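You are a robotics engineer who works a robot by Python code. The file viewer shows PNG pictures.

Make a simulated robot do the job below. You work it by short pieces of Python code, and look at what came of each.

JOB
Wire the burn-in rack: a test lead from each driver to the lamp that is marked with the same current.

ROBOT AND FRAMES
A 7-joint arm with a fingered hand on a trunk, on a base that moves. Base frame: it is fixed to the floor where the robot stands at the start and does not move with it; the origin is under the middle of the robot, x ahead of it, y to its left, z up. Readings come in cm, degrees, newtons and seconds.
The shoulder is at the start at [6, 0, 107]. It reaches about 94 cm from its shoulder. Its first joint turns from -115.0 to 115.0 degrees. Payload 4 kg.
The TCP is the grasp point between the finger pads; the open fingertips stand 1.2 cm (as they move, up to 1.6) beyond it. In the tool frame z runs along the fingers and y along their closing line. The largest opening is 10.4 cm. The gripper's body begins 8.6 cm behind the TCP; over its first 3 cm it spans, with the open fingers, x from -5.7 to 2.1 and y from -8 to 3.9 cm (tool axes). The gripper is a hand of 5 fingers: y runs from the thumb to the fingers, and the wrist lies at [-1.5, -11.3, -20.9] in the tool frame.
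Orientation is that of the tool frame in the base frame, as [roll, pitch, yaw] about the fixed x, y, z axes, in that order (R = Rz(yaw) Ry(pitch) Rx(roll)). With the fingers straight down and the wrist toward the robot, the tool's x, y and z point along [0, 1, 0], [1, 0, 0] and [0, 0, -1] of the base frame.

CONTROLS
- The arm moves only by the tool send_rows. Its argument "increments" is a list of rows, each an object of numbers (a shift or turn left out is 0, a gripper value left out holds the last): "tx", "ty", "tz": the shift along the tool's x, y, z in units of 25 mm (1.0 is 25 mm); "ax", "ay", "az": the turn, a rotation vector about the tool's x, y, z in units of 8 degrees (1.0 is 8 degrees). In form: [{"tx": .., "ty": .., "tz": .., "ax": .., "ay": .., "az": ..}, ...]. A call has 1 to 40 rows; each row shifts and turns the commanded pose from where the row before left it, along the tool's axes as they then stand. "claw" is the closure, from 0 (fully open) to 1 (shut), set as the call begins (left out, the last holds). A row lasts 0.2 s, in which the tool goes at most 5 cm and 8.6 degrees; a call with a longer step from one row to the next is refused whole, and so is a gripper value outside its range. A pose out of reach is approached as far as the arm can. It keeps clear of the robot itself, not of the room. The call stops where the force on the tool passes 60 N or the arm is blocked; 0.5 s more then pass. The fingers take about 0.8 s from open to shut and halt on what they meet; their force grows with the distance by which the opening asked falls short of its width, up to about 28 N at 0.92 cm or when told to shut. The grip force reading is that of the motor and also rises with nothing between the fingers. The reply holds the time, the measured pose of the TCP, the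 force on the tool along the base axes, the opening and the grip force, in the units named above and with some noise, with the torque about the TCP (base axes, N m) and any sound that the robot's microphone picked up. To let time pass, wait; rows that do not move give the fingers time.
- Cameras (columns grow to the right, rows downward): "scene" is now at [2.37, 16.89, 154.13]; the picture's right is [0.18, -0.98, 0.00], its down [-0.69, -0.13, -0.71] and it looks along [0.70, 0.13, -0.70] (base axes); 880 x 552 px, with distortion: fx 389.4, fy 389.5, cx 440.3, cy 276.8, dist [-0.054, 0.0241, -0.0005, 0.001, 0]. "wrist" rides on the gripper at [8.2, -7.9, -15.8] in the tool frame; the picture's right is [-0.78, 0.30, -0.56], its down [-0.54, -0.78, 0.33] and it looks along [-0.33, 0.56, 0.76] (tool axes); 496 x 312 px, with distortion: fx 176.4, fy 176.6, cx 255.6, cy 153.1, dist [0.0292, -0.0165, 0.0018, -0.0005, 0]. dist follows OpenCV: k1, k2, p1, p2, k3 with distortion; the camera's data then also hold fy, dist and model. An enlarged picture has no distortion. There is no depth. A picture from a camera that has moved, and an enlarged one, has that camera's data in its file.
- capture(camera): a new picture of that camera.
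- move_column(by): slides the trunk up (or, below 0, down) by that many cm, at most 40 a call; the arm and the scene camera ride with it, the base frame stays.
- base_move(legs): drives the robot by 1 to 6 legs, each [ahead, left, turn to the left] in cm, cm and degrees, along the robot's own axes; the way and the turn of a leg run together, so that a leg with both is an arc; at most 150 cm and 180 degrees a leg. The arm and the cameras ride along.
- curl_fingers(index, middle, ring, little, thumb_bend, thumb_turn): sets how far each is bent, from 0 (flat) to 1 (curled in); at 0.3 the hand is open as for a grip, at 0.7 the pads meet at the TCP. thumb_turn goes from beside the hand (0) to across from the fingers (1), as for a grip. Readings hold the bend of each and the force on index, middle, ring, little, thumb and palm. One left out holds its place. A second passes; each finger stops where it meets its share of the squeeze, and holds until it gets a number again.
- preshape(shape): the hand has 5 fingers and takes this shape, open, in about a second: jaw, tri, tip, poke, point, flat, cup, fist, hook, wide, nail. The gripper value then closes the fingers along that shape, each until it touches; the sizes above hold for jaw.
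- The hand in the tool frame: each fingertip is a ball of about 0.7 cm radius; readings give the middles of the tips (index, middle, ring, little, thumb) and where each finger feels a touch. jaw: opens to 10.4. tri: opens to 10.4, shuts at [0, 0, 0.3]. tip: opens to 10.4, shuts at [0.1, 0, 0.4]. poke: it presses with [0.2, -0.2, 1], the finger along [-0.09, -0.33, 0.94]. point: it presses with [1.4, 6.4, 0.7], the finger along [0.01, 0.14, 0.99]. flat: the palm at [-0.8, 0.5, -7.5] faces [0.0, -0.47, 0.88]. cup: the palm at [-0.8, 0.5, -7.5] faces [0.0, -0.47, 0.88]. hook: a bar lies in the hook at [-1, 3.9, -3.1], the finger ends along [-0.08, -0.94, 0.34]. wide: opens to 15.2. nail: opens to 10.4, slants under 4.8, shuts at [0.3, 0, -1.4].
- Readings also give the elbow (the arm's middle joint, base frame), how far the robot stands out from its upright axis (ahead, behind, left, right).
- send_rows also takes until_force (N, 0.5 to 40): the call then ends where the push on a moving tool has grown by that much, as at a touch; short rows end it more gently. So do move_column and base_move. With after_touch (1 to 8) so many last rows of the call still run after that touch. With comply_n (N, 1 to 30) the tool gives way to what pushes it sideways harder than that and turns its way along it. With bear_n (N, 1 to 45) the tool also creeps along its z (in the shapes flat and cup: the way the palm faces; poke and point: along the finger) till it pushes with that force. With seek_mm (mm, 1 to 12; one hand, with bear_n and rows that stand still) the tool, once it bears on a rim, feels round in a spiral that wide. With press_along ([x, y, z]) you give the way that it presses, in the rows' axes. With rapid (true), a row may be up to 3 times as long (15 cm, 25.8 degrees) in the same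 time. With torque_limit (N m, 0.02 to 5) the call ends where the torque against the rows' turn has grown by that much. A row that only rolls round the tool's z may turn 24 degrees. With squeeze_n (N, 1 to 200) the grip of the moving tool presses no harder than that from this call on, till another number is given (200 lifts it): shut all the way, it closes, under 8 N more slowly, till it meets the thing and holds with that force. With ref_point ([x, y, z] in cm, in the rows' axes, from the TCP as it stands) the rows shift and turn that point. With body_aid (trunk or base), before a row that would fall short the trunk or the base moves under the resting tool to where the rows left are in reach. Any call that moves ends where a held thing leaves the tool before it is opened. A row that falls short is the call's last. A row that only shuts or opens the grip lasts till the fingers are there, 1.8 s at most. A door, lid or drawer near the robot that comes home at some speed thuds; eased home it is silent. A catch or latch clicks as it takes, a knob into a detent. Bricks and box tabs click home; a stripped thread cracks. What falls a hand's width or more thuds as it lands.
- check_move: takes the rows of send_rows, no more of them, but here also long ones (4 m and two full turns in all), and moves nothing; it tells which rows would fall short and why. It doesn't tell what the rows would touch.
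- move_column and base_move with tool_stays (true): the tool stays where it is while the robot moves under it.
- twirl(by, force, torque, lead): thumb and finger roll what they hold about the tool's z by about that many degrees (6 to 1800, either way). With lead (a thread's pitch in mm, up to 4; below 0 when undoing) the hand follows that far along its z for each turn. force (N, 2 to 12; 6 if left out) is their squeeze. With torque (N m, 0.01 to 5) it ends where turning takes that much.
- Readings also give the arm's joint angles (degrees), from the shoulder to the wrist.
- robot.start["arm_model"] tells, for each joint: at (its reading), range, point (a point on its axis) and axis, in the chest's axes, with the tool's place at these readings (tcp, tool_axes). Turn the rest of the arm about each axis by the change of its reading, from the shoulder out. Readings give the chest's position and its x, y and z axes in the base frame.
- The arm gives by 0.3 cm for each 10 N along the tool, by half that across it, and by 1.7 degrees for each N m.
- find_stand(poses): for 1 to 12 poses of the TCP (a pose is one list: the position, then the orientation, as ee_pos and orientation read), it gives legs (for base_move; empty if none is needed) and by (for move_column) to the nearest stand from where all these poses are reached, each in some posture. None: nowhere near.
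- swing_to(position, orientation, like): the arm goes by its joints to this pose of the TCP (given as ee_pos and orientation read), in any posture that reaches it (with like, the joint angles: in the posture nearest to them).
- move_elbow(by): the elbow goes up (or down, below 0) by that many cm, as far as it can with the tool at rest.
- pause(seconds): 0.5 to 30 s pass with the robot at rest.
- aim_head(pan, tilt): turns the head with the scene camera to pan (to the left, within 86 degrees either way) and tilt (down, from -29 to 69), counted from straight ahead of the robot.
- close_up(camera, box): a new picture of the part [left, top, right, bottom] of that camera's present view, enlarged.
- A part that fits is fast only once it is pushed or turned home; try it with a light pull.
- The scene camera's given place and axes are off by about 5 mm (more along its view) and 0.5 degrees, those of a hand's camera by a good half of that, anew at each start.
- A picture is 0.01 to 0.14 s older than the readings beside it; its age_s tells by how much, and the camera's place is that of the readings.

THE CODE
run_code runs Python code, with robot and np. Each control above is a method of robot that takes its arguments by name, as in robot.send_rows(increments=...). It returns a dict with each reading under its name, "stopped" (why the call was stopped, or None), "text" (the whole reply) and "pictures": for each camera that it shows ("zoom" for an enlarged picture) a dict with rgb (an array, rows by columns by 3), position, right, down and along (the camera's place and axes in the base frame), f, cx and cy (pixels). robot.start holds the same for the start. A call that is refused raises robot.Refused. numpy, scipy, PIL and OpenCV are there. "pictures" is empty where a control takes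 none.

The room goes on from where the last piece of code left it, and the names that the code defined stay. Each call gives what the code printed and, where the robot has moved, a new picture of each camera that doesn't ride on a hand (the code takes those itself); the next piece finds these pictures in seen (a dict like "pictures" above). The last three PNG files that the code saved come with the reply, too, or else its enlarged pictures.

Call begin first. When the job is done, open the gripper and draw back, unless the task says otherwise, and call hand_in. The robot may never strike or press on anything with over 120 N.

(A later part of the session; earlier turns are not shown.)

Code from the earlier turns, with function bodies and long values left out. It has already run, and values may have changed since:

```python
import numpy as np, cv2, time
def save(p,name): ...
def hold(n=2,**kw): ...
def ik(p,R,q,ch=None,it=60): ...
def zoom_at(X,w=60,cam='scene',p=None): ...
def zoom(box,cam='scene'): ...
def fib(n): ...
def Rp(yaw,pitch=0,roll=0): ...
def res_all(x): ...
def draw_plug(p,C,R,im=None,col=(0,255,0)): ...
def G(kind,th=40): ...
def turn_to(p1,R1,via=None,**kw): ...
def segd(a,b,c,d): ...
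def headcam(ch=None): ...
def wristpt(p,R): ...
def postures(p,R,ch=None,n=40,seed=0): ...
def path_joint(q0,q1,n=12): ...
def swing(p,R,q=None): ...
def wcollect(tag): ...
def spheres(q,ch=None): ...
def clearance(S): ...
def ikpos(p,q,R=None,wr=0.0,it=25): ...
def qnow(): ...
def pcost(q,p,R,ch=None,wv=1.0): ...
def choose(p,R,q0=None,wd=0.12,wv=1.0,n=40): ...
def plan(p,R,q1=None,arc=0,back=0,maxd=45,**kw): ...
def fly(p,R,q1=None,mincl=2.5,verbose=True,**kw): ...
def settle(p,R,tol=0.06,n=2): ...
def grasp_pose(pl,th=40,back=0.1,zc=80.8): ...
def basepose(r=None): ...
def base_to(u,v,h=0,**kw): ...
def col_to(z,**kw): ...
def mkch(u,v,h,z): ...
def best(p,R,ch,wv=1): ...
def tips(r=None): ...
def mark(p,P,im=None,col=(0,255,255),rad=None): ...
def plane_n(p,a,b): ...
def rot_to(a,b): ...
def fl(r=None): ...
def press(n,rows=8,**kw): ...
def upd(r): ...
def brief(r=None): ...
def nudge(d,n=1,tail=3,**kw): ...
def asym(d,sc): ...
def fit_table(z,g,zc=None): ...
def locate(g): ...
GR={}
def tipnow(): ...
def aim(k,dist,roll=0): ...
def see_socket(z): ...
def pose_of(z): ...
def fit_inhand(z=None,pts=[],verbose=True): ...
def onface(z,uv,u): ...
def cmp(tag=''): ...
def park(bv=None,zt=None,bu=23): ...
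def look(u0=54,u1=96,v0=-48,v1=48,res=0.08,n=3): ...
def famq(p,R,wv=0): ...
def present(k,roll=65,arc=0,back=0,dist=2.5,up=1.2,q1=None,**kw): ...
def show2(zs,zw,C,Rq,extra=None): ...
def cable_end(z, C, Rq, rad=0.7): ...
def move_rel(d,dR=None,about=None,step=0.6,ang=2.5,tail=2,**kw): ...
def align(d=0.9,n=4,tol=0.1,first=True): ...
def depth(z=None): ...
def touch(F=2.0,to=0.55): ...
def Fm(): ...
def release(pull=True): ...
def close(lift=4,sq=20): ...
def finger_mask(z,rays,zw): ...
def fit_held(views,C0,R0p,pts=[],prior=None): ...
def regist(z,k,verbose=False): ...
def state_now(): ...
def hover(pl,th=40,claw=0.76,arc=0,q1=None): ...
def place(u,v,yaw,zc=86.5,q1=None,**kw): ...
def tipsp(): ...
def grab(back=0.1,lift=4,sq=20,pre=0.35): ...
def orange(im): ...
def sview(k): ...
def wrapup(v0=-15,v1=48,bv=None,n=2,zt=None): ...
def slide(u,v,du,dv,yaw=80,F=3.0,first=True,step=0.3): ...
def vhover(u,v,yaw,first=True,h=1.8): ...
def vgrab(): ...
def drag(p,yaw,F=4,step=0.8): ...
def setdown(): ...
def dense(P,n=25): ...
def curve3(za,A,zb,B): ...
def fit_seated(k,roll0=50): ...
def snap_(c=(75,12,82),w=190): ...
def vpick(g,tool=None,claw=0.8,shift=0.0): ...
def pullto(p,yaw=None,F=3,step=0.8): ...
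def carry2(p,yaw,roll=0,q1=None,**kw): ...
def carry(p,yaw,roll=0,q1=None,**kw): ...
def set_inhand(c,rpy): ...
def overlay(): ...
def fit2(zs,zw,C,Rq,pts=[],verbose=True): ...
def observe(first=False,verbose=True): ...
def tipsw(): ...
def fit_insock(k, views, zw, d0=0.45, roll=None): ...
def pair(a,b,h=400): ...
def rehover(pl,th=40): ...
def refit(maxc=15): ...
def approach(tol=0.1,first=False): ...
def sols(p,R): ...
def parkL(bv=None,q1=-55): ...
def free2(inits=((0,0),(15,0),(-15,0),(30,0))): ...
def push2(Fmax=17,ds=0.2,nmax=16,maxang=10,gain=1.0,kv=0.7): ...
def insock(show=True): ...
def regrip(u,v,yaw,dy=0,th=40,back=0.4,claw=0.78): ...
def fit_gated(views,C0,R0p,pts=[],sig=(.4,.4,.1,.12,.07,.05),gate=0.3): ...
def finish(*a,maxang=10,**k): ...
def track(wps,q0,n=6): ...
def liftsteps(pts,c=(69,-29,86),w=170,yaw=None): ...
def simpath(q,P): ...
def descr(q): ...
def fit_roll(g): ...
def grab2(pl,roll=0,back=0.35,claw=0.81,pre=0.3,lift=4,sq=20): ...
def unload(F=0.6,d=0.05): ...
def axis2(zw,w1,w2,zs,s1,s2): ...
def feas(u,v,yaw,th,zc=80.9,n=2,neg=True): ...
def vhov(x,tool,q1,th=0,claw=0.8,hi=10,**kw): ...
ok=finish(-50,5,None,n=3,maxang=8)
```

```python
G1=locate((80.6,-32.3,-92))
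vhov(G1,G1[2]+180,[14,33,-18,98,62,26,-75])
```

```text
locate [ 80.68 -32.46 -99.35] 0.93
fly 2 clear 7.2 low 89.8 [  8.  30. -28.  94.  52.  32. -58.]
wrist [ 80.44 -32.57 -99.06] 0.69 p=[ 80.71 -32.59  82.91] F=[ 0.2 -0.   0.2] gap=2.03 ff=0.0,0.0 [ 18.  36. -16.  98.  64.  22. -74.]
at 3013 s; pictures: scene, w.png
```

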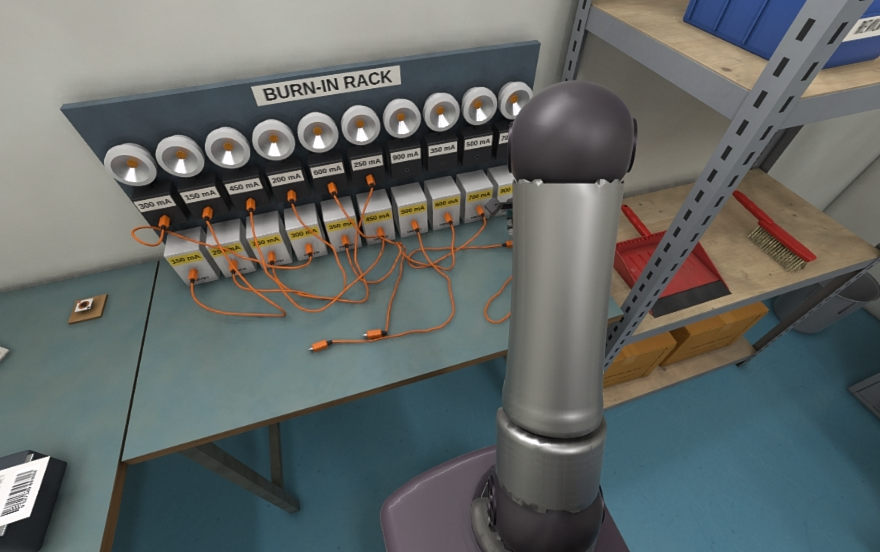

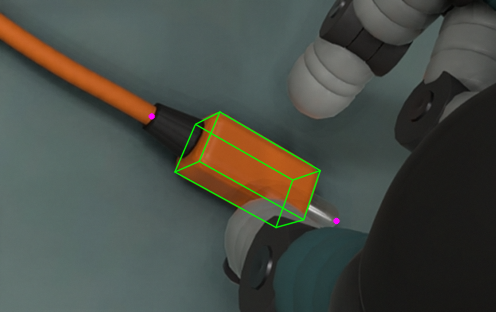

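```python
vgrab(); nudge([0,0,1.8],n=3,tail=1)
ok=pullto([75,-28,83.2],70)
if ok: ok=pullto([69.5,-22.5,83.2],85)
if ok: ok=pullto([70.5,-22,83],140)
if ok: ok=pullto([75.3,-25.3,82.5],140)
setdown(); hold(5)
a=snap_((78,-24,81),130); G1=locate((75,-25.8,-70)); save({'rgb':a},'w.png')
```

```text
touch p=[ 80.73 -32.52  81.16] F=[ 0.3  0.1 -0. ] gap=2.22 ff=0.0,0.0
closed p=[ 80.73 -32.52  81.17] F=[-0.2  0.2  0.1] gap=0.77 ff=18.3,18.4
p=[ 74.75 -28.02  83.12] F=[-0.  -0.4 -0.1] gap=0.78 ff=18.1,18.0 [ 14.  26. -12. 114.  70.   8. -71.]
p=[ 69.49 -22.32  83.27] F=[ 0.4  0.2 -0.3] gap=0.78 ff=18.2,18.0 [  30.   18.    6.  126.   86.   10. -103.]
p=[ 70.57 -22.11  82.94] F=[0.1 0.  0. ] gap=0.81 ff=19.4,19.5 [  33.   30.    2.  107.   50.   49. -118.]
p=[ 75.37 -25.31  82.49] F=[-0.1 -0.1  0. ] gap=0.81 ff=19.3,19.4 [  33.   37.    1.   95.   47.   53. -114.]
down p=[ 75.29 -25.28  81.28] F=[-0.8 -0.2  0.1] gap=0.85 ff=19.4,19.2
locate [ 74.16 -27.03 -56.99] 0.81
at 3045 s; pictures: scene, w.png
```

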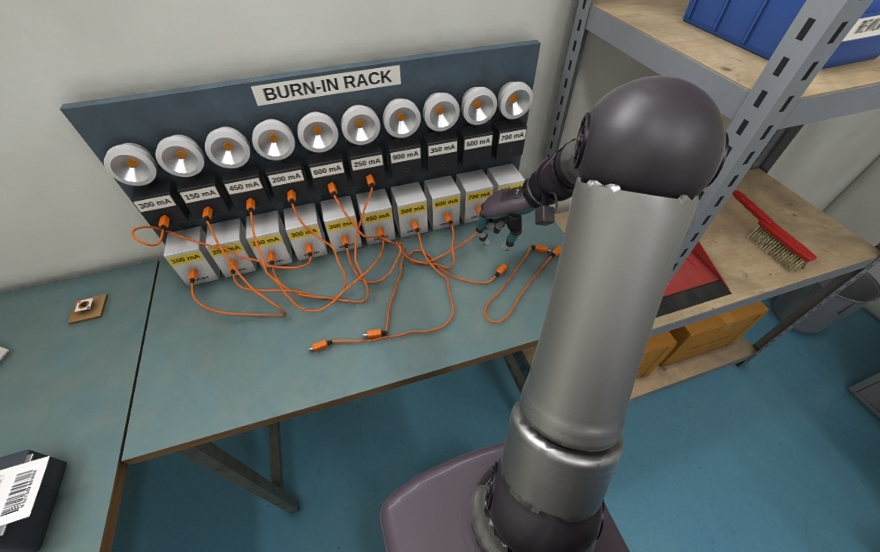

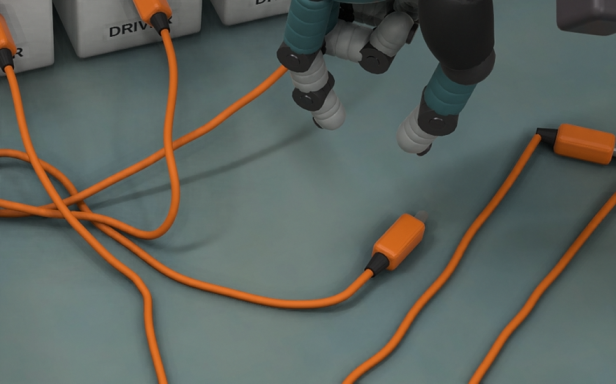

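```python
nudge([-3,2,8],n=5,tail=0); park(-10,bu=13)
look(55,98,-50,20,0.06,3)
J1=locate((77.2,-38.3,-130)); J2=locate((75.8,-42.3,-62))
way=[(77.2,-38.3,50,81),(75,-34,80,87),(70,-25,130,93),(64,-14,190,90),(60.5,-3,240,83)]
P=[]
for a,b in zip(way[:-1],way[1:]):
    for t in (0,0.5): w=np.array(a)*(1-t)+np.array(b)*t; P.append(grasp_pose(w[:3],0,0,zc=w[3]))
P.append(grasp_pose(way[-1][:3],0,0,zc=83))
simpath([0,45,-35,90,50,15,-30],P)
```

```text
base [ 13.18 -10.21   0.45]
locate [  77.18  -38.24 -127.46] 0.96
locate [ 75.38 -41.42 -63.36] 0.45
[  0  54 -42  80  51  24 -18] e0.000 cl 4.6
[  7  45 -30  85  52  24 -39] e0.000 cl 6.8
[ 14  39 -21  86  51  29 -56] e0.000 cl 9.3
[ 21  33 -12  88  50  42 -77] e0.000 cl 9.6
[ 24  31  -6  85  46  58 -92] e0.000 cl 10.1
[  24   33   -1   85   40   71 -111] e0.000 cl 12.9
[  21   35    5   84   31   81 -126] e0.000 cl 13.8
[  14   39    9   84   22   83 -138] e0.000 cl 10.3
[   6   44   13   84   12   84 -148] e0.000 cl 6.8
at 3054 s; pictures: scene, map.png
```

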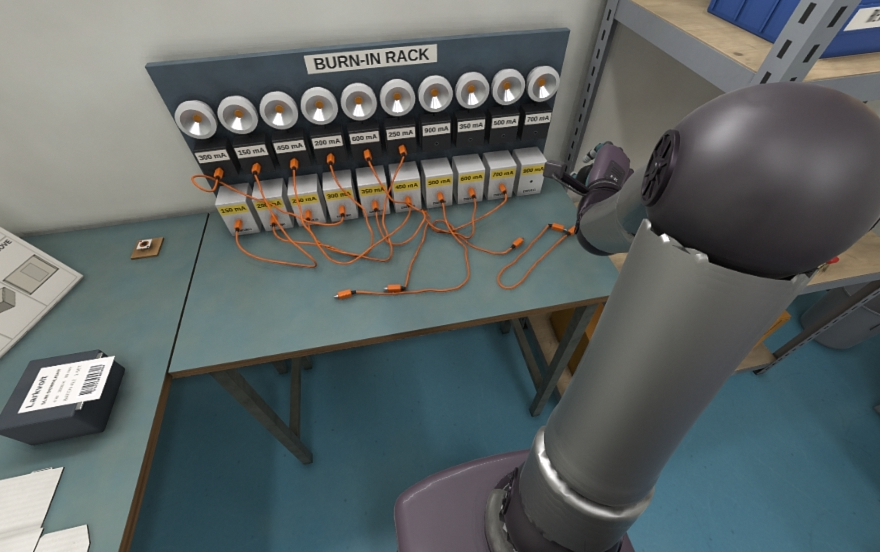

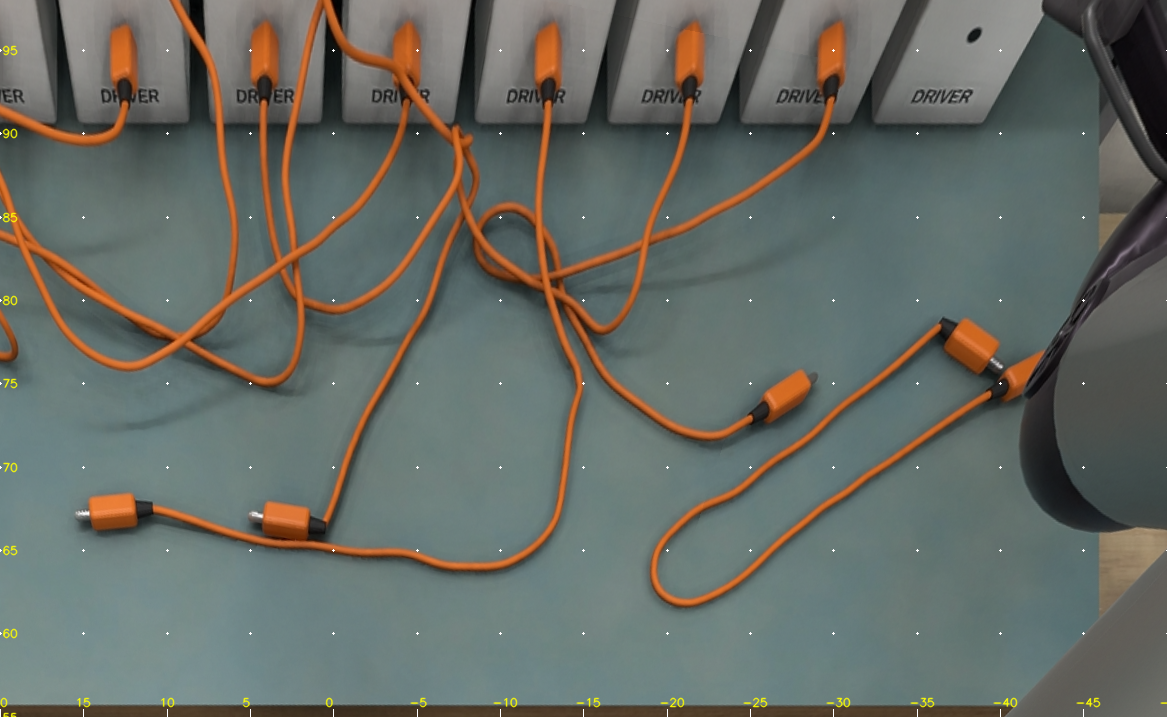

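```python
vhov(J1,J1[2]+180,[8,42,-25,82,48,26,-22])
```

```text
fly 2 clear 3.8 low 89.8 [  1.  44. -41.  77.  35.  32. -10.]
wrist [  77.11  -38.15 -126.4 ] 0.68 p=[ 77.23 -38.37  82.93] F=[ 0.1 -0.4  0.3] gap=2.03 ff=0.0,0.0 [  6.  49. -32.  81.  37.  22. -13.]
at 3061 s; pictures: scene, w.png
```

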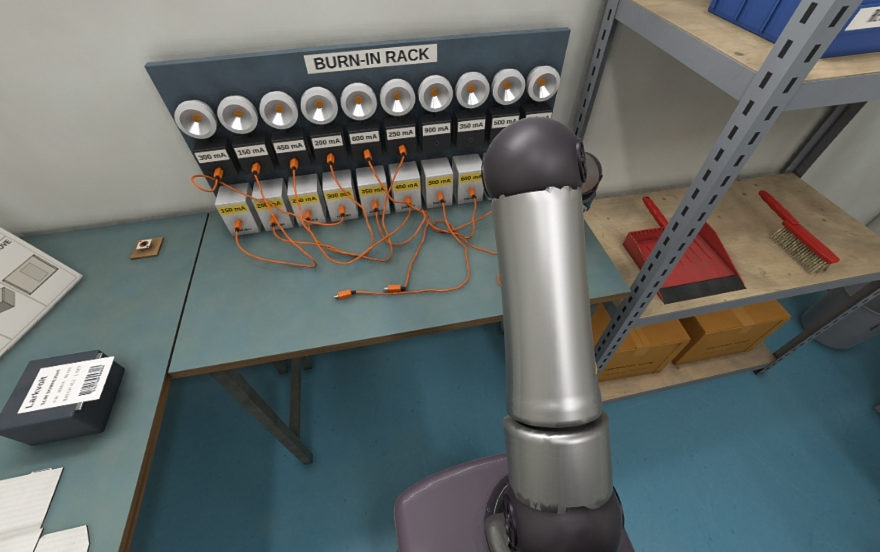

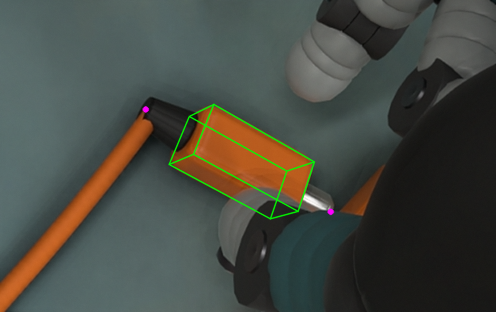

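```python
vgrab(); nudge([0,0,2.5],n=4,tail=1); ims=[]
for p,y in [([75.5,-35,88],95),([71,-28,93],140),([65,-17,93],190),([61,-7,88],230)]:
    ok=pullto(p,y); ims.append(cv2.resize(zoom([0,0,496,312],'wrist')['rgb'],None,fx=.9,fy=.9))
    if not ok: break
save({'rgb':np.hstack(ims)},'w.png')
```

```text
touch p=[ 77.34 -38.35  81.21] F=[-0.3 -0.4  0.2] gap=2.24 ff=0.0,0.1
closed p=[ 77.35 -38.36  81.21] F=[-0.1  0.1  0.1] gap=0.84 ff=18.9,18.8
p=[ 75.46 -35.07  87.88] F=[-0.2 -0.3  0. ] gap=0.83 ff=18.1,18.2 [ 33.  40.   2.  80.  38.  35. -63.]
p=[ 71.06 -27.83  92.94] F=[-0.2  0.1 -0.4] gap=0.81 ff=18.0,18.0 [ 39.  37.  12.  76.  32.  64. -93.]
p=[ 64.82 -17.18  92.93] F=[-0.3  0.3 -0.4] gap=0.8 ff=18.6,18.5 [  35.   37.   22.   78.   20.   84. -120.]
p=[61.26 -6.93 88.15] F=[ 0.3 -0.   0. ] gap=0.8 ff=18.5,18.4 [  23.   42.   30.   82.    6.   88. -137.]
at 3090 s; pictures: scene, w.png
```

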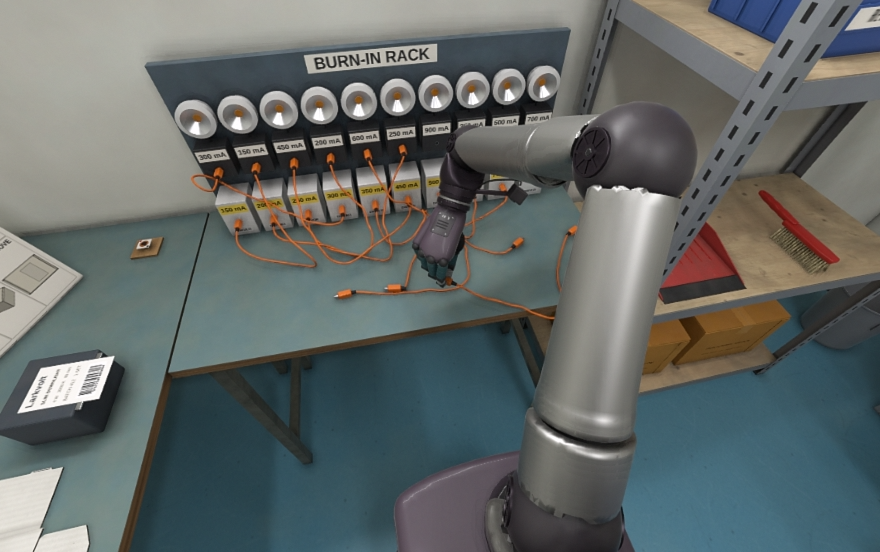

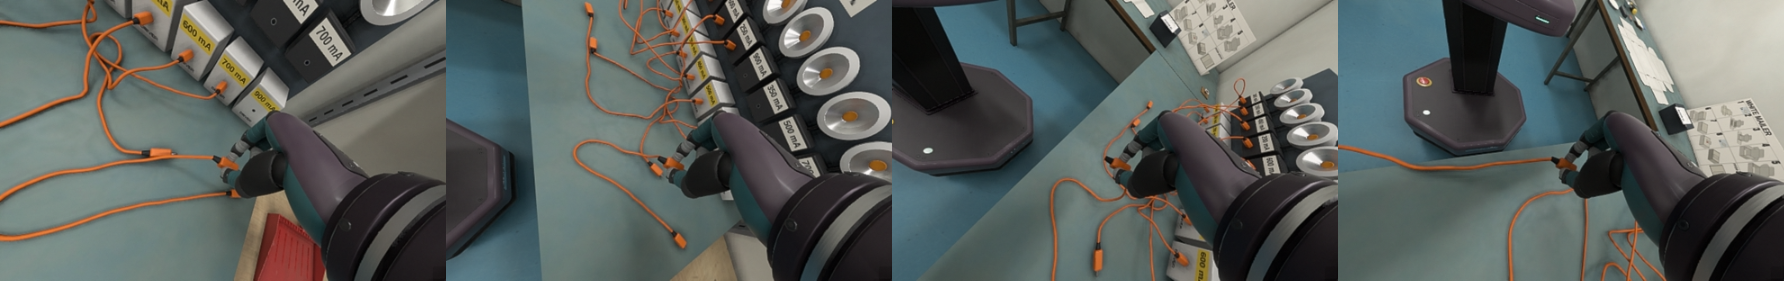

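```python
ok=pullto([61.8,-2,85],240); ok=ok and pullto([61.3,2.5,83.5],250)
save({'rgb':pair(zoom([0,0,496,312],'wrist'),snap_((62,-18,80),300),500)},'w.png')
```

```text
p=[61.79 -1.94 84.81] F=[-0.1  0.2 -0.2] gap=0.8 ff=18.5,18.5 [  15.   46.   30.   80.    3.   86. -138.]
p=[61.12  2.5  83.75] F=[ 0.   0.  -0.1] gap=0.8 ff=18.4,18.6 [   9.   50.   32.   78.   -1.   88. -140.]
at 3097 s; pictures: scene, w.png
```

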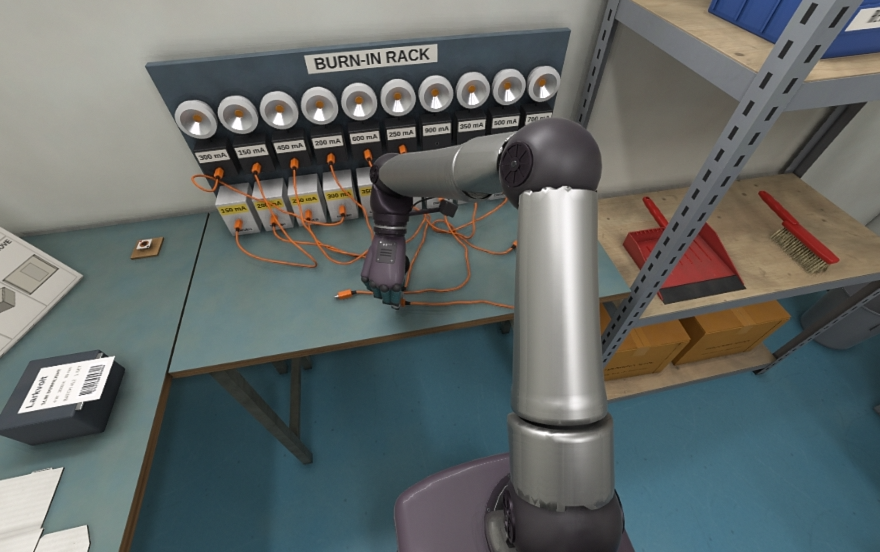

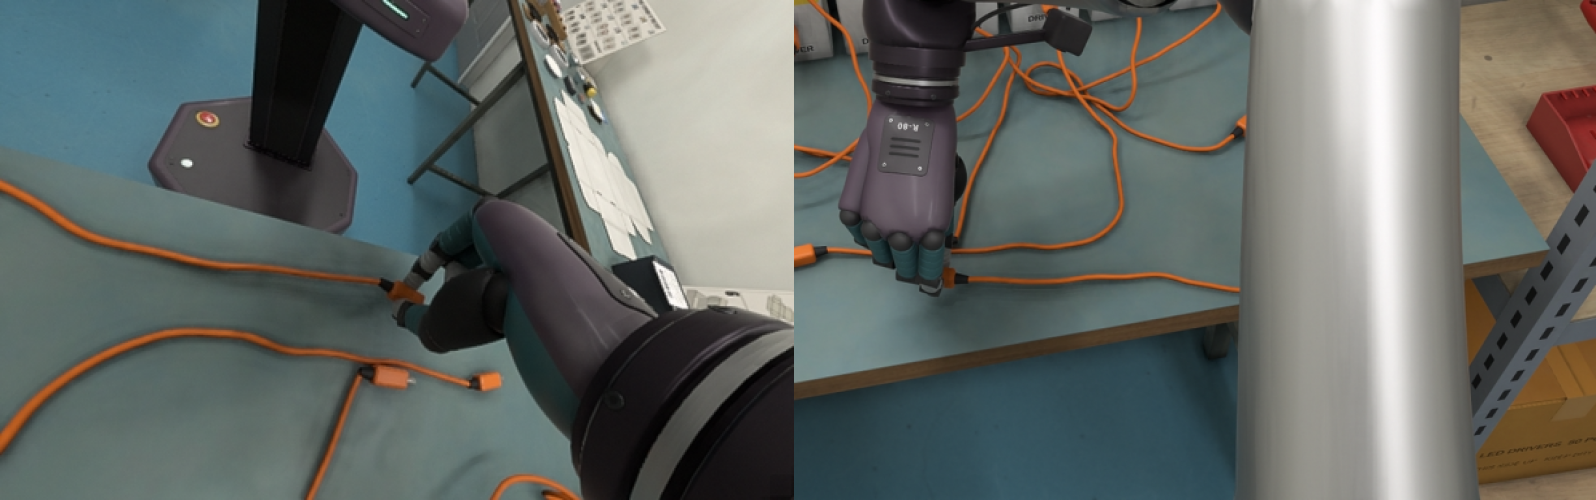

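```python
pullto([61.5,4,82.6],255); setdown(); nudge([0,0,6],n=3,tail=0); park(-10,bu=22); look(54,98,-50,20,0.06,3);
```

```text
p=[61.54  4.01 82.55] F=[ 0.   0.  -0.4] gap=0.8 ff=18.6,18.6 [   6.   52.   32.   76.   -4.   88. -142.]
down p=[61.5   3.82 81.15] F=[ 0.3 -0.6 -0.2] gap=0.86 ff=19.0,19.0
base [22.26 -9.55  0.35]
at 3116 s; pictures: scene, map.png
```

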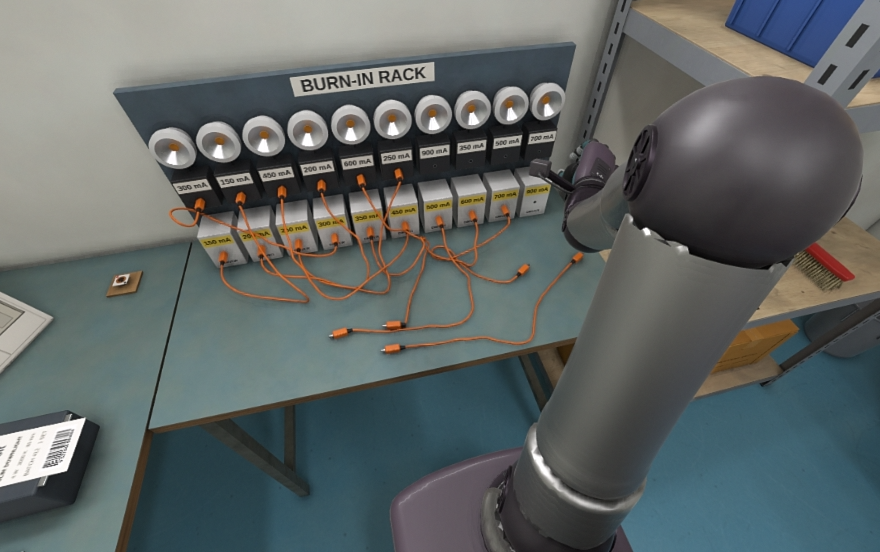

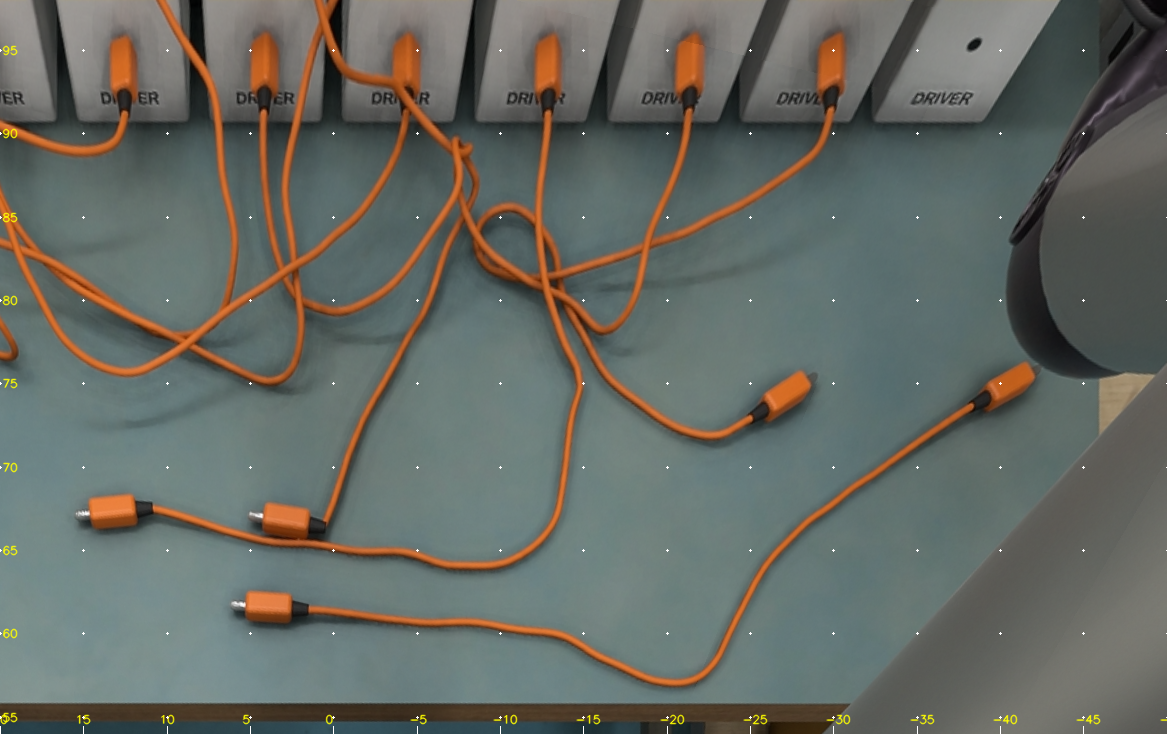

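```python
J2=locate((75,-40.7,-60)); print(feas(*J2,38,n=3))
GR['th']=38; set_inhand([0.75,0.1,-0.58],[0,0,3])
def scan(k,bvs,rolls,zt=99.3,bu=23):
  for bv in bvs:
    ch=mkch(bu,bv,0,zt)
    for roll in rolls:
        p,R=aim(k,-0.9,roll); out=[]
        for q0 in ([20,45,20,85,100,-50,0],[35,50,45,85,110,-40,-10],[30,45,0,85,120,-20,-40]):
            q,e=ik(p,R,q0,ch)
            if e<1e-3: out.append((np.round(q).astype(int).tolist(),float(round(clearance(spheres(q,ch))[6:].min(),1)),round(pcost(q,p,R,ch))))
        print(bv,roll,out)
scan(9,(-3,-10,-17),(25,35,45)); GR.pop('C_t')
z=zoom_at(np.array([85,-50,100.]),260); save(z,'w.png')
```

```text
locate [ 74.74 -40.34 -60.85] 0.8
[(0, [30, 52, 23, 86, 109, -78, 10], 3.5), (0, [19, 50, 6, 86, 119, -70, 6], 3.5), (35, [44, 60, 45, 86, 94, -92, 13], 3.5)]
-3 25 [([55, 53, 39, 76, 123, -33, -63], 5.4, 16), ([60, 57, 49, 76, 113, -38, -58], 5.4, 10), ([48, 50, 27, 76, 137, -29, -70], 5.4, 57)]
-3 35 [([61, 59, 49, 71, 131, -40, -72], 5.4, 2), ([64, 62, 57, 71, 121, -44, -68], 5.4, 8), ([55, 54, 37, 71, 145, -36, -80], 5.4, 53)]
-3 45 [([64, 65, 56, 65, 137, -47, -79], 2.9, 71), ([66, 68, 63, 65, 128, -50, -75], 2.9, 55), ([60, 60, 44, 65, 152, -44, -86], 2.9, 122)]
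-10 25 [([48, 47, 35, 85, 119, -31, -50], 5.4, 37), ([54, 51, 46, 85, 109, -37, -45], 5.4, 22), ([40, 44, 22, 85, 135, -26, -59], 5.4, 71)]
-10 35 [([56, 53, 45, 81, 129, -35, -61], 5.4, 20), ([60, 57, 54, 81, 118, -40, -56], 5.4, 41), ([49, 48, 33, 81, 144, -31, -70], 5.4, 71)]
-10 45 [([62, 59, 54, 76, 135, -41, -69], 2.9, 83), ([65, 63, 61, 76, 126, -45, -64], 2.9, 86), ([56, 54, 41, 76, 151, -37, -78], 2.9, 134)]
-17 25 [([41, 43, 33, 91, 115, -31, -37], 5.4, 52), ([48, 47, 44, 91, 106, -37, -33], 5.4, 75), ([29, 40, 17, 91, 132, -24, -47], 5.4, 76)]
-17 35 [([49, 47, 42, 88, 126, -33, -49], 5.4, 73), ([55, 52, 52, 88, 115, -38, -44], 4.2, 92), ([41, 43, 29, 88, 142, -27, -59], 5.4, 94)]
-17 45 [([57, 53, 51, 85, 133, -36, -58], 2.9, 113), ([61, 58, 59, 85, 123, -40, -52], 1.5, 128), ([50, 48, 38, 85, 150, -31, -68], 2.9, 163)]
at 3116 s; pictures: w.png
```

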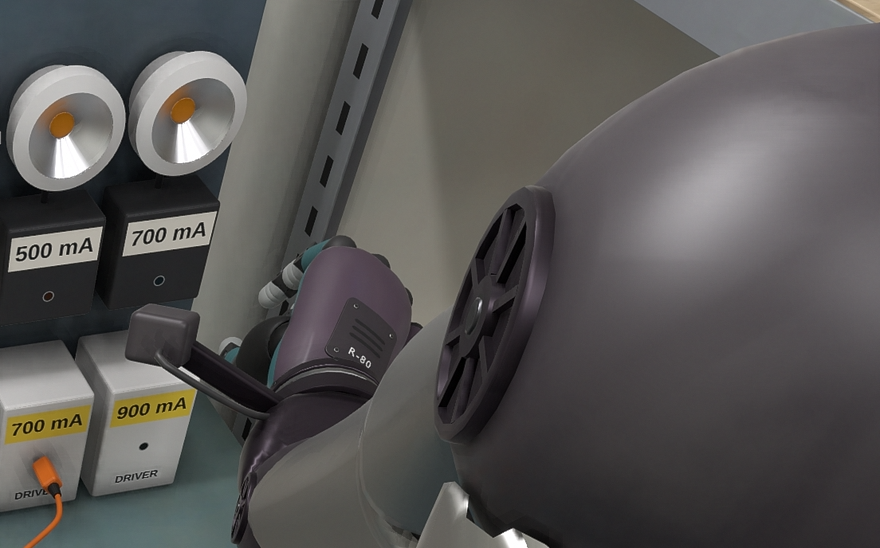

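```python
hover(J2,38,claw=0.78,q1=[22,45,10,86,117,-75,6])
grab(back=0.3); im=refit(); print(GR['cost'])
```

```text
fly 3 clear 6.9 low 88.9 [ 23.  41.  12.  86. 120. -78.  -1.]
wrist fit [ 75.02 -40.19 -60.66] 0.6 d [0.29 0.15 0.19] [ 22.  48.  11.  87. 117. -73.   6.]
touch p=[ 74.34 -40.03  81.23] F=[-0.3  0.4  1.5] gap=2.06 ff=0.1,3.2
pre p=[ 74.48 -39.87  81.24] F=[0.6 0.  3.6] gap=2.3 ff=0.8,2.9 [ 0.22 -1.83 -0.28  0.12  1.91 -0.3 ]
closed p=[ 74.41 -39.87  81.16] F=[0.1 0.4 2.3] gap=0.73 ff=19.5,21.4
in hand [ 0.63  0.24 -0.6 ] rpy [ 1. -0.  3.] cost 5 mid [ 0.39  0.23 -0.15] lag [ 0.14 -0.04 -0.02]
[ 0.44 -0.86 -0.15  0.35  1.32 -0.15]
in hand [ 0.63  0.21 -0.61] rpy [-4. -0.  6.] cost 2 mid [ 0.34  0.16 -0.16] lag [ 0.02 -0.01  0.04]
lifted p=[ 74.59 -40.05  85.24] F=[-0.4 -0.4 -0.2] gap=0.73 ff=8.2,8.2 [ 0.36 -1.   -0.18  0.33  1.31 -0.15]
in hand [ 0.62  0.23 -0.61] rpy [-4. -0.  6.] cost 3 mid [ 0.34  0.16 -0.16] lag [ 0.02 -0.01  0.04]
2.691941577326098
at 3135 s; pictures: scene, g.png
```

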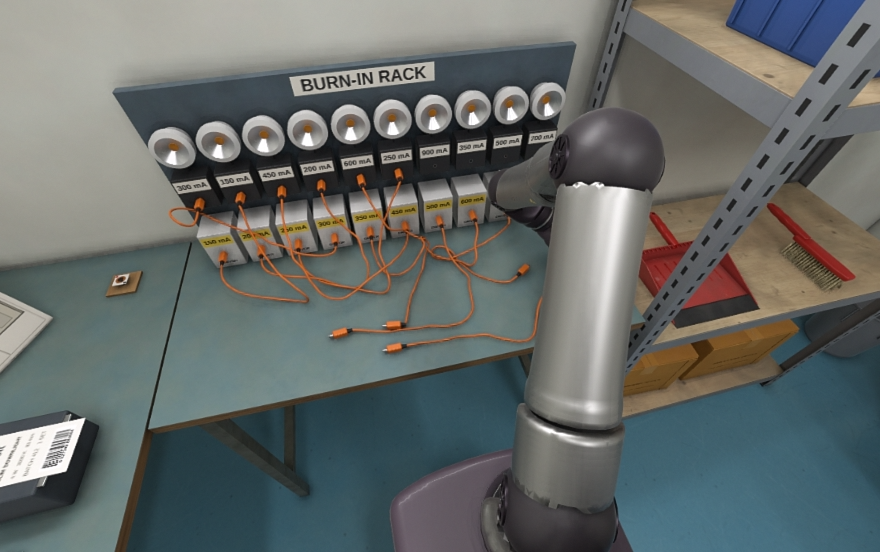

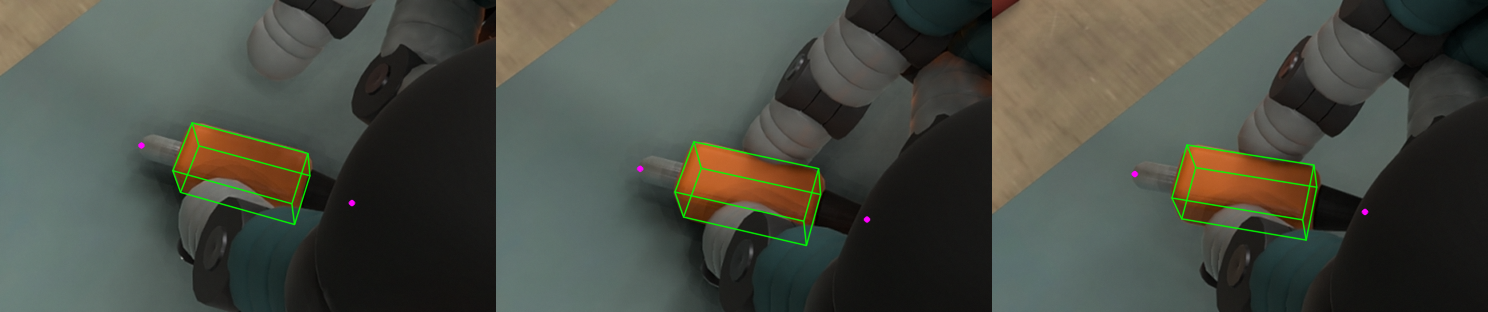

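```python
hold(3,claw=1.0,squeeze_n=24)
carry2([81,-40.5,85],-40,0)
carry2([86,-39,85.3],-22,8); refit(8)
upd(robot.aim_head(pan=-30,tilt=46))
p,R=aim(9,3,36); q,e=ik(p+[0,0,0.6],R,[54,48,44,88,128,-30,-58]); print(np.round(q),e)
present(9,roll=36,mincl=2,dist=3,up=0.6,q1=q)
T,a=observe(False); save({'rgb':GR['ima']},'w.png')
```

```text
fly 1 clear 3.8 low 83.8 [ 24.  46.  12.  87. 107. -62.  -6.]
p=[ 80.92 -40.51  84.96] F=[-0.1  0.6  0.3] gap=0.66 ff=10.7,10.6
fly 1 clear 3.6 low 83.6 [ 30.  44.  16.  87. 103. -44. -16.]
p=[ 85.93 -39.07  85.31] F=[-0.3 -0.2  0.1] gap=0.66 ff=14.4,14.4
in hand [ 0.67  0.2  -0.65] rpy [-1. -0.  2.] cost 3 mid [ 0.32  0.17 -0.23] lag [ 0.23  0.16 -0.13]
[ 62.  49.  47.  87. 132. -33. -64.] 6.821445608514939e-07
fly 2 clear 3.4 low 83.4 [ 62.  49.  47.  87. 132. -33. -64.]
p=[ 85.02 -36.46  85.68] F=[-0.1 -0.5 -0.2] gap=0.57 ff=10.3,10.3
hand [ 0.69  0.24 -0.62] [ 1. -1.  0.] cost 18 [0.63, 0.82, -0.013] | tip-soc [-3.01 -0.11  0.77] axis [ 1.   -0.04  0.  ]
at 3143 s; pictures: scene, w.png
```

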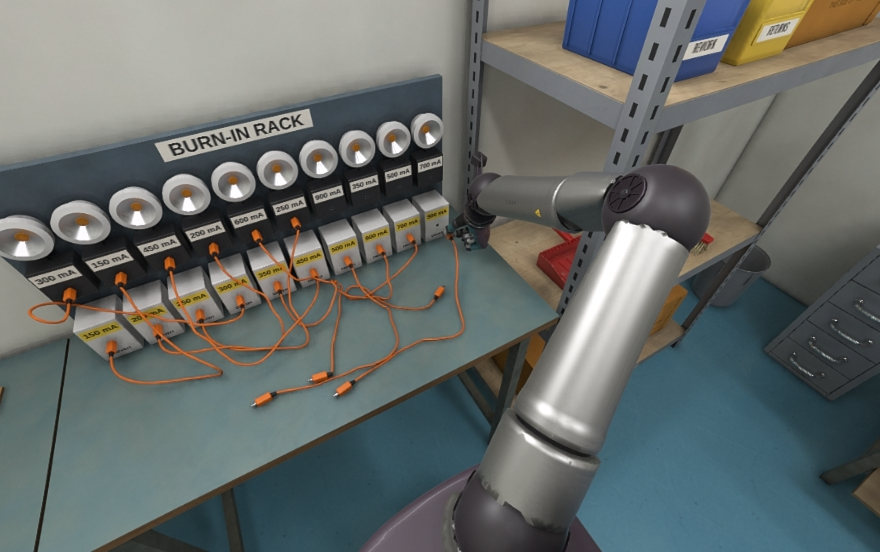

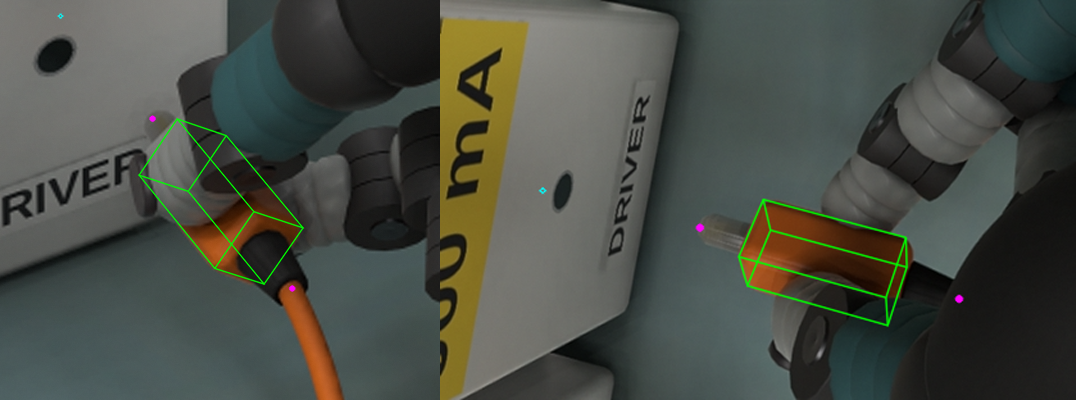

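```python
ok=approach()
if not ok: ok=approach()
print(ok,np.round(qnow()),clearance(spheres(qnow()))[6:].min())
```

```text
hand [ 0.69  0.24 -0.62] [ 1. -1.  0.] cost 18 [0.63, 0.82, -0.014] | tip-soc [-3.01 -0.11  0.77] axis [ 1.   -0.04  0.  ]
hand [ 0.68  0.23 -0.68] [-3. -5.  1.] cost 21 [0.62, 0.85, 0.002] | tip-soc [-0.77 -0.2   0.28] axis [ 1.   -0.07  0.06]
hand [ 0.69  0.23 -0.64] [-1. -3.  1.] cost 18 [0.65, 0.85, -0.008] | tip-soc [-1.02  0.23 -0.2 ] axis [ 1.    0.02 -0.04]
hand [ 0.68  0.23 -0.63] [-1. -3.  1.] cost 17 [0.7, 0.85, -0.008] | tip-soc [-0.91  0.02  0.01] axis [ 1.    0.03 -0.04]
touch depth 0.23 stopped p=[ 88.28 -36.55  84.88] F=[-0.6 -0.4  0. ] gap=0.76 ff=9.7,11.1
True [ 59.  56.  50.  76. 130. -42. -71.] 4.56416229423007
at 3151 s; pictures: scene, w.png
```

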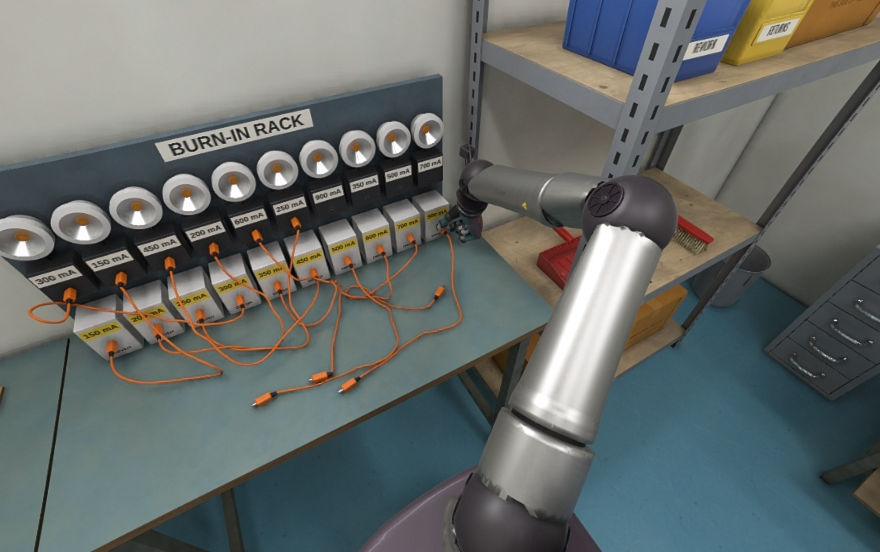

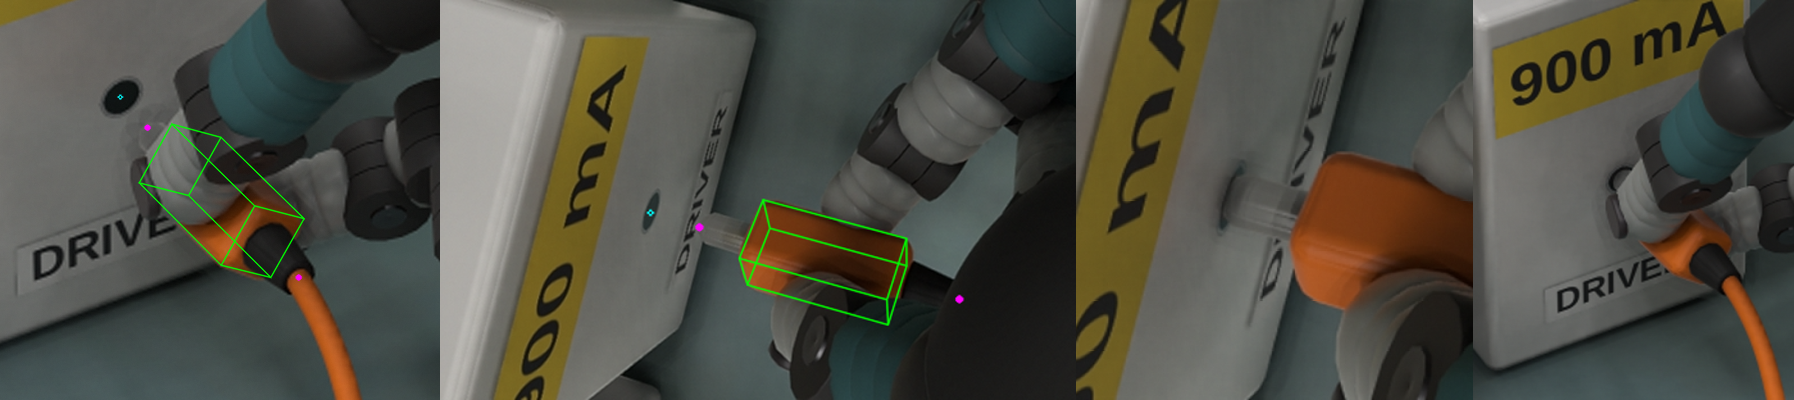

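```python
ok=finish(-50,20,None,n=3,maxang=5); print(ok)
```

```text
s 0.2 th 0 lat 0.00 0.00 | depth 0.36 tilt b -2 n 5 cost 46 | tips [-2.2 -2.2] F [-1.2  0.9  0.8] 
s 0.4 th -1 lat -0.05 0.07 | depth 0.44 tilt b -3 n 3 cost 32 | tips [-2.1 -2.1] F [-3.4  1.6  3. ] 
s 0.6 th 1 lat -0.12 0.07 | depth 0.36 tilt b 2 n 3 cost 16 | tips [-2.  -2.2] F [-5.3  1.4  3.3] 
s 0.8 th 4 lat -0.06 0.07 | depth 0.49 tilt b -5 n 6 cost 16 | tips [-1.8 -1.8] F [-8.5  0.9  3. ] 
s 0.8 th 5 lat -0.19 0.13 | depth 0.66 tilt b 1 n 3 cost 27 | tips [-1.8 -1.9] F [-7.9  1.3  4. ] 
s 1.0 th 5 lat -0.19 0.13 | depth 0.69 tilt b 2 n 3 cost 28 | tips [-1.8 -1.9] F [-9.5  2.   4.8] 
HEARD 3158.2 snap
s 1.2 th 5 lat -0.15 0.13 | depth 1.04 tilt b -0 n 4 cost 30 | tips [-1.5 -1.5] F [-9.4  2.7  4.9] SNAP
extra depth 1.00 yaw 2 pitch 3 roll -8 cost 16 F [-11.    4.2   5.7]
pull p=[ 89.18 -36.24  84.85] F=[2.8 0.4 0.4] gap=0.54 ff=22.2,23.0 depth 0.97
p=[ 85.95 -37.67  91.23] F=[-0.2  0.1 -1.5] gap=2.75 ff=0.0,0.1
True
at 3175 s; pictures: scene, p.png, map.png
```

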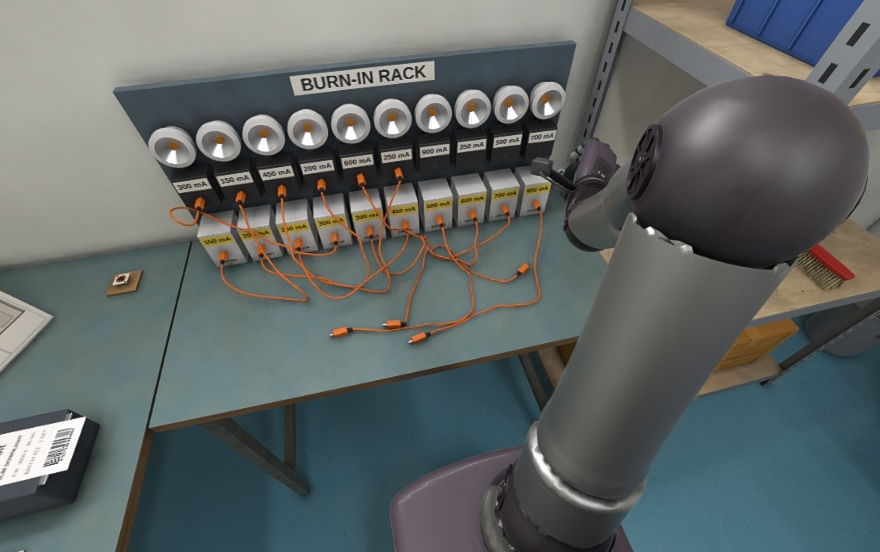

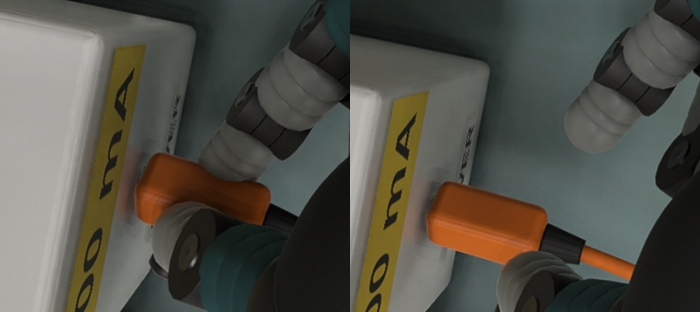

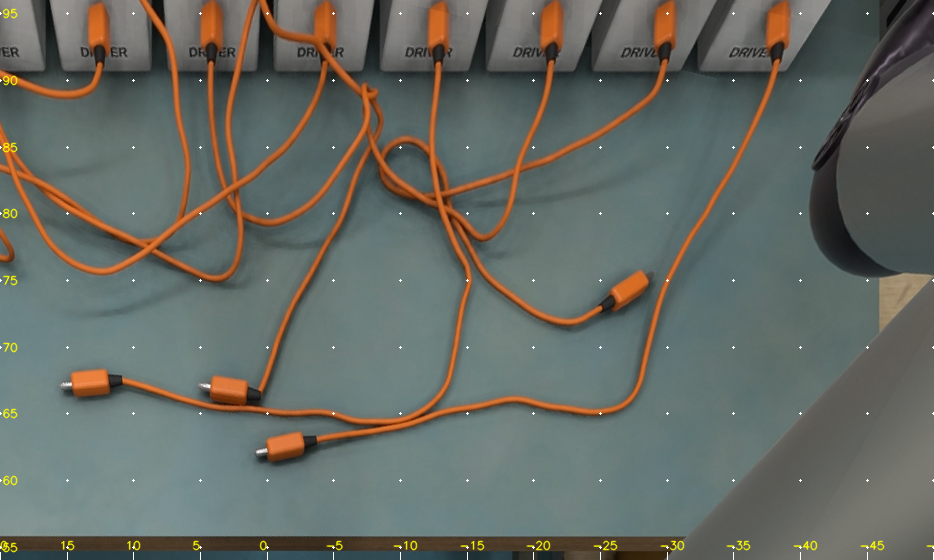

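```python
G1=locate((74.2,-27,-57)); print(feas(*G1,38,n=2))
GR['th']=38; set_inhand([0.75,0.1,-0.58],[0,-5,3]); scan(19,(-3,-10),(25,35,45)); GR.pop('C_t')
hover(G1,38,claw=0.79,q1=[8,42,10,98,122,-78,12])
save({'rgb':GR['im0']},'w.png')
```

```text
locate [ 74.16 -27.03 -57.01] 0.81
[(0, [7, 47, 10, 94, 123, -75, 16], 3.5), (1, [18, 49, 26, 94, 114, -83, 20], 3.5)]
-3 25 [([50, 51, 45, 57, 134, -56, -80], 3.1, 9), ([55, 55, 57, 57, 122, -60, -76], 3.1, 0), ([46, 48, 33, 57, 145, -53, -84], 3.1, 52)]
-3 35 [([53, 56, 50, 50, 140, -63, -84], 2.8, 34), ([56, 60, 62, 50, 128, -66, -81], 2.8, 8), ([49, 53, 39, 50, 151, -60, -88], 2.8, 76)]
-3 45 [([53, 61, 55, 42, 145, -70, -88], 2.3, 101), ([56, 64, 66, 42, 133, -73, -85], 2.3, 59), ([51, 58, 43, 42, 156, -68, -91], 2.3, 141)]
-10 25 [([47, 45, 43, 66, 133, -54, -70], 3.1, 6), ([52, 50, 56, 66, 122, -59, -66], 3.1, 0), ([41, 42, 31, 66, 144, -50, -75], 3.1, 50)]
-10 35 [([51, 49, 49, 62, 140, -58, -75], 2.8, 48), ([55, 54, 62, 62, 128, -62, -71], 2.8, 26), ([46, 46, 38, 62, 151, -55, -80], 2.8, 85)]
-10 45 [([54, 54, 55, 56, 145, -63, -79], 2.3, 119), ([57, 59, 66, 56, 133, -67, -74], 2.3, 78), ([50, 51, 43, 56, 157, -61, -84], 2.3, 159)]
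fly 3 clear 8.8 low 88.9 [  8.  36.  12.  93. 126. -82.   7.]
wrist fit [ 74.36 -26.99 -57.01] 0.64 d [ 0.2   0.04 -0.  ] [  8.  44.  12.  95. 123. -77.  15.]
at 3184 s; pictures: scene, w.png
```

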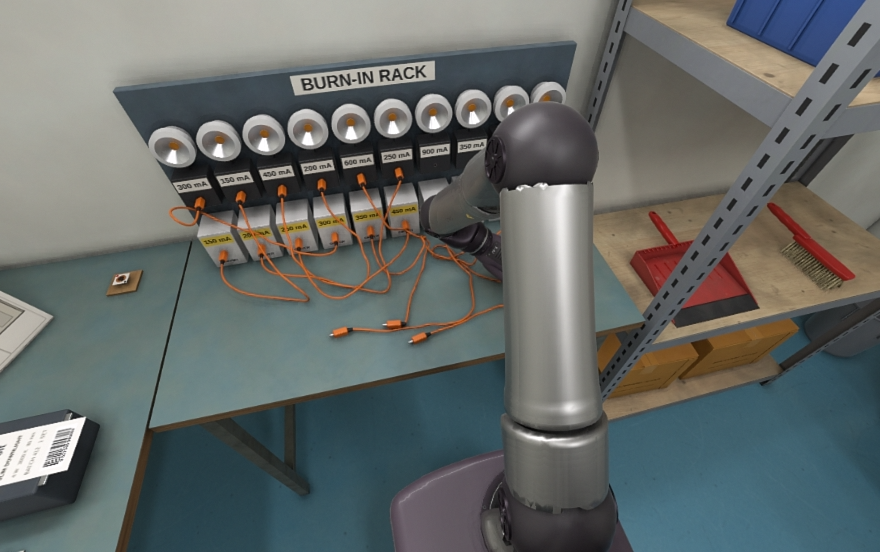

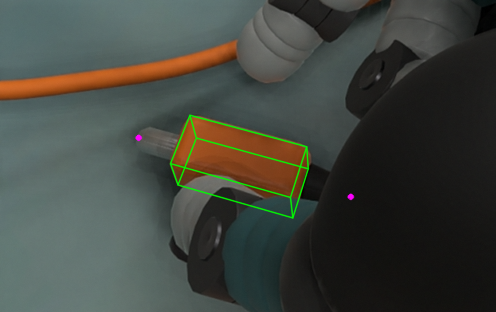

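```python
grab(back=0.35); im=refit(); print(GR['cost'])
```

```text
touch p=[ 73.79 -26.4   81.33] F=[0.  0.1 0.1] gap=2.08 ff=0.0,0.1
pre p=[ 73.76 -26.31  81.17] F=[-0.7  0.6  2. ] gap=1.86 ff=0.0,3.0 [ 0.28 -1.81 -0.28  0.28  1.85 -0.18]
closed p=[ 73.76 -26.35  81.12] F=[-0.1  0.1  1.8] gap=0.76 ff=10.5,10.9
in hand [ 0.82  0.22 -0.6 ] rpy [-1. -0.  4.] cost 3 mid [ 0.29  0.22 -0.17] lag [ 0.12 -0.08  0.11]
[ 0.35 -0.91 -0.24  0.22  1.34 -0.1 ]
in hand [ 0.83  0.21 -0.65] rpy [-4. -0.  4.] cost 3 mid [ 0.33  0.21 -0.24] lag [-0.06  0.04  0.12]
lifted p=[ 73.94 -26.64  85.16] F=[-0.1 -0.   0.1] gap=0.75 ff=9.2,9.2 [ 0.35 -0.91 -0.24  0.3   1.32 -0.24]
in hand [ 0.82  0.21 -0.65] rpy [-4.  0.  4.] cost 3 mid [ 0.33  0.21 -0.24] lag [-0.06  0.04  0.12]
2.761257950472773
at 3194 s; pictures: scene, g.png
```

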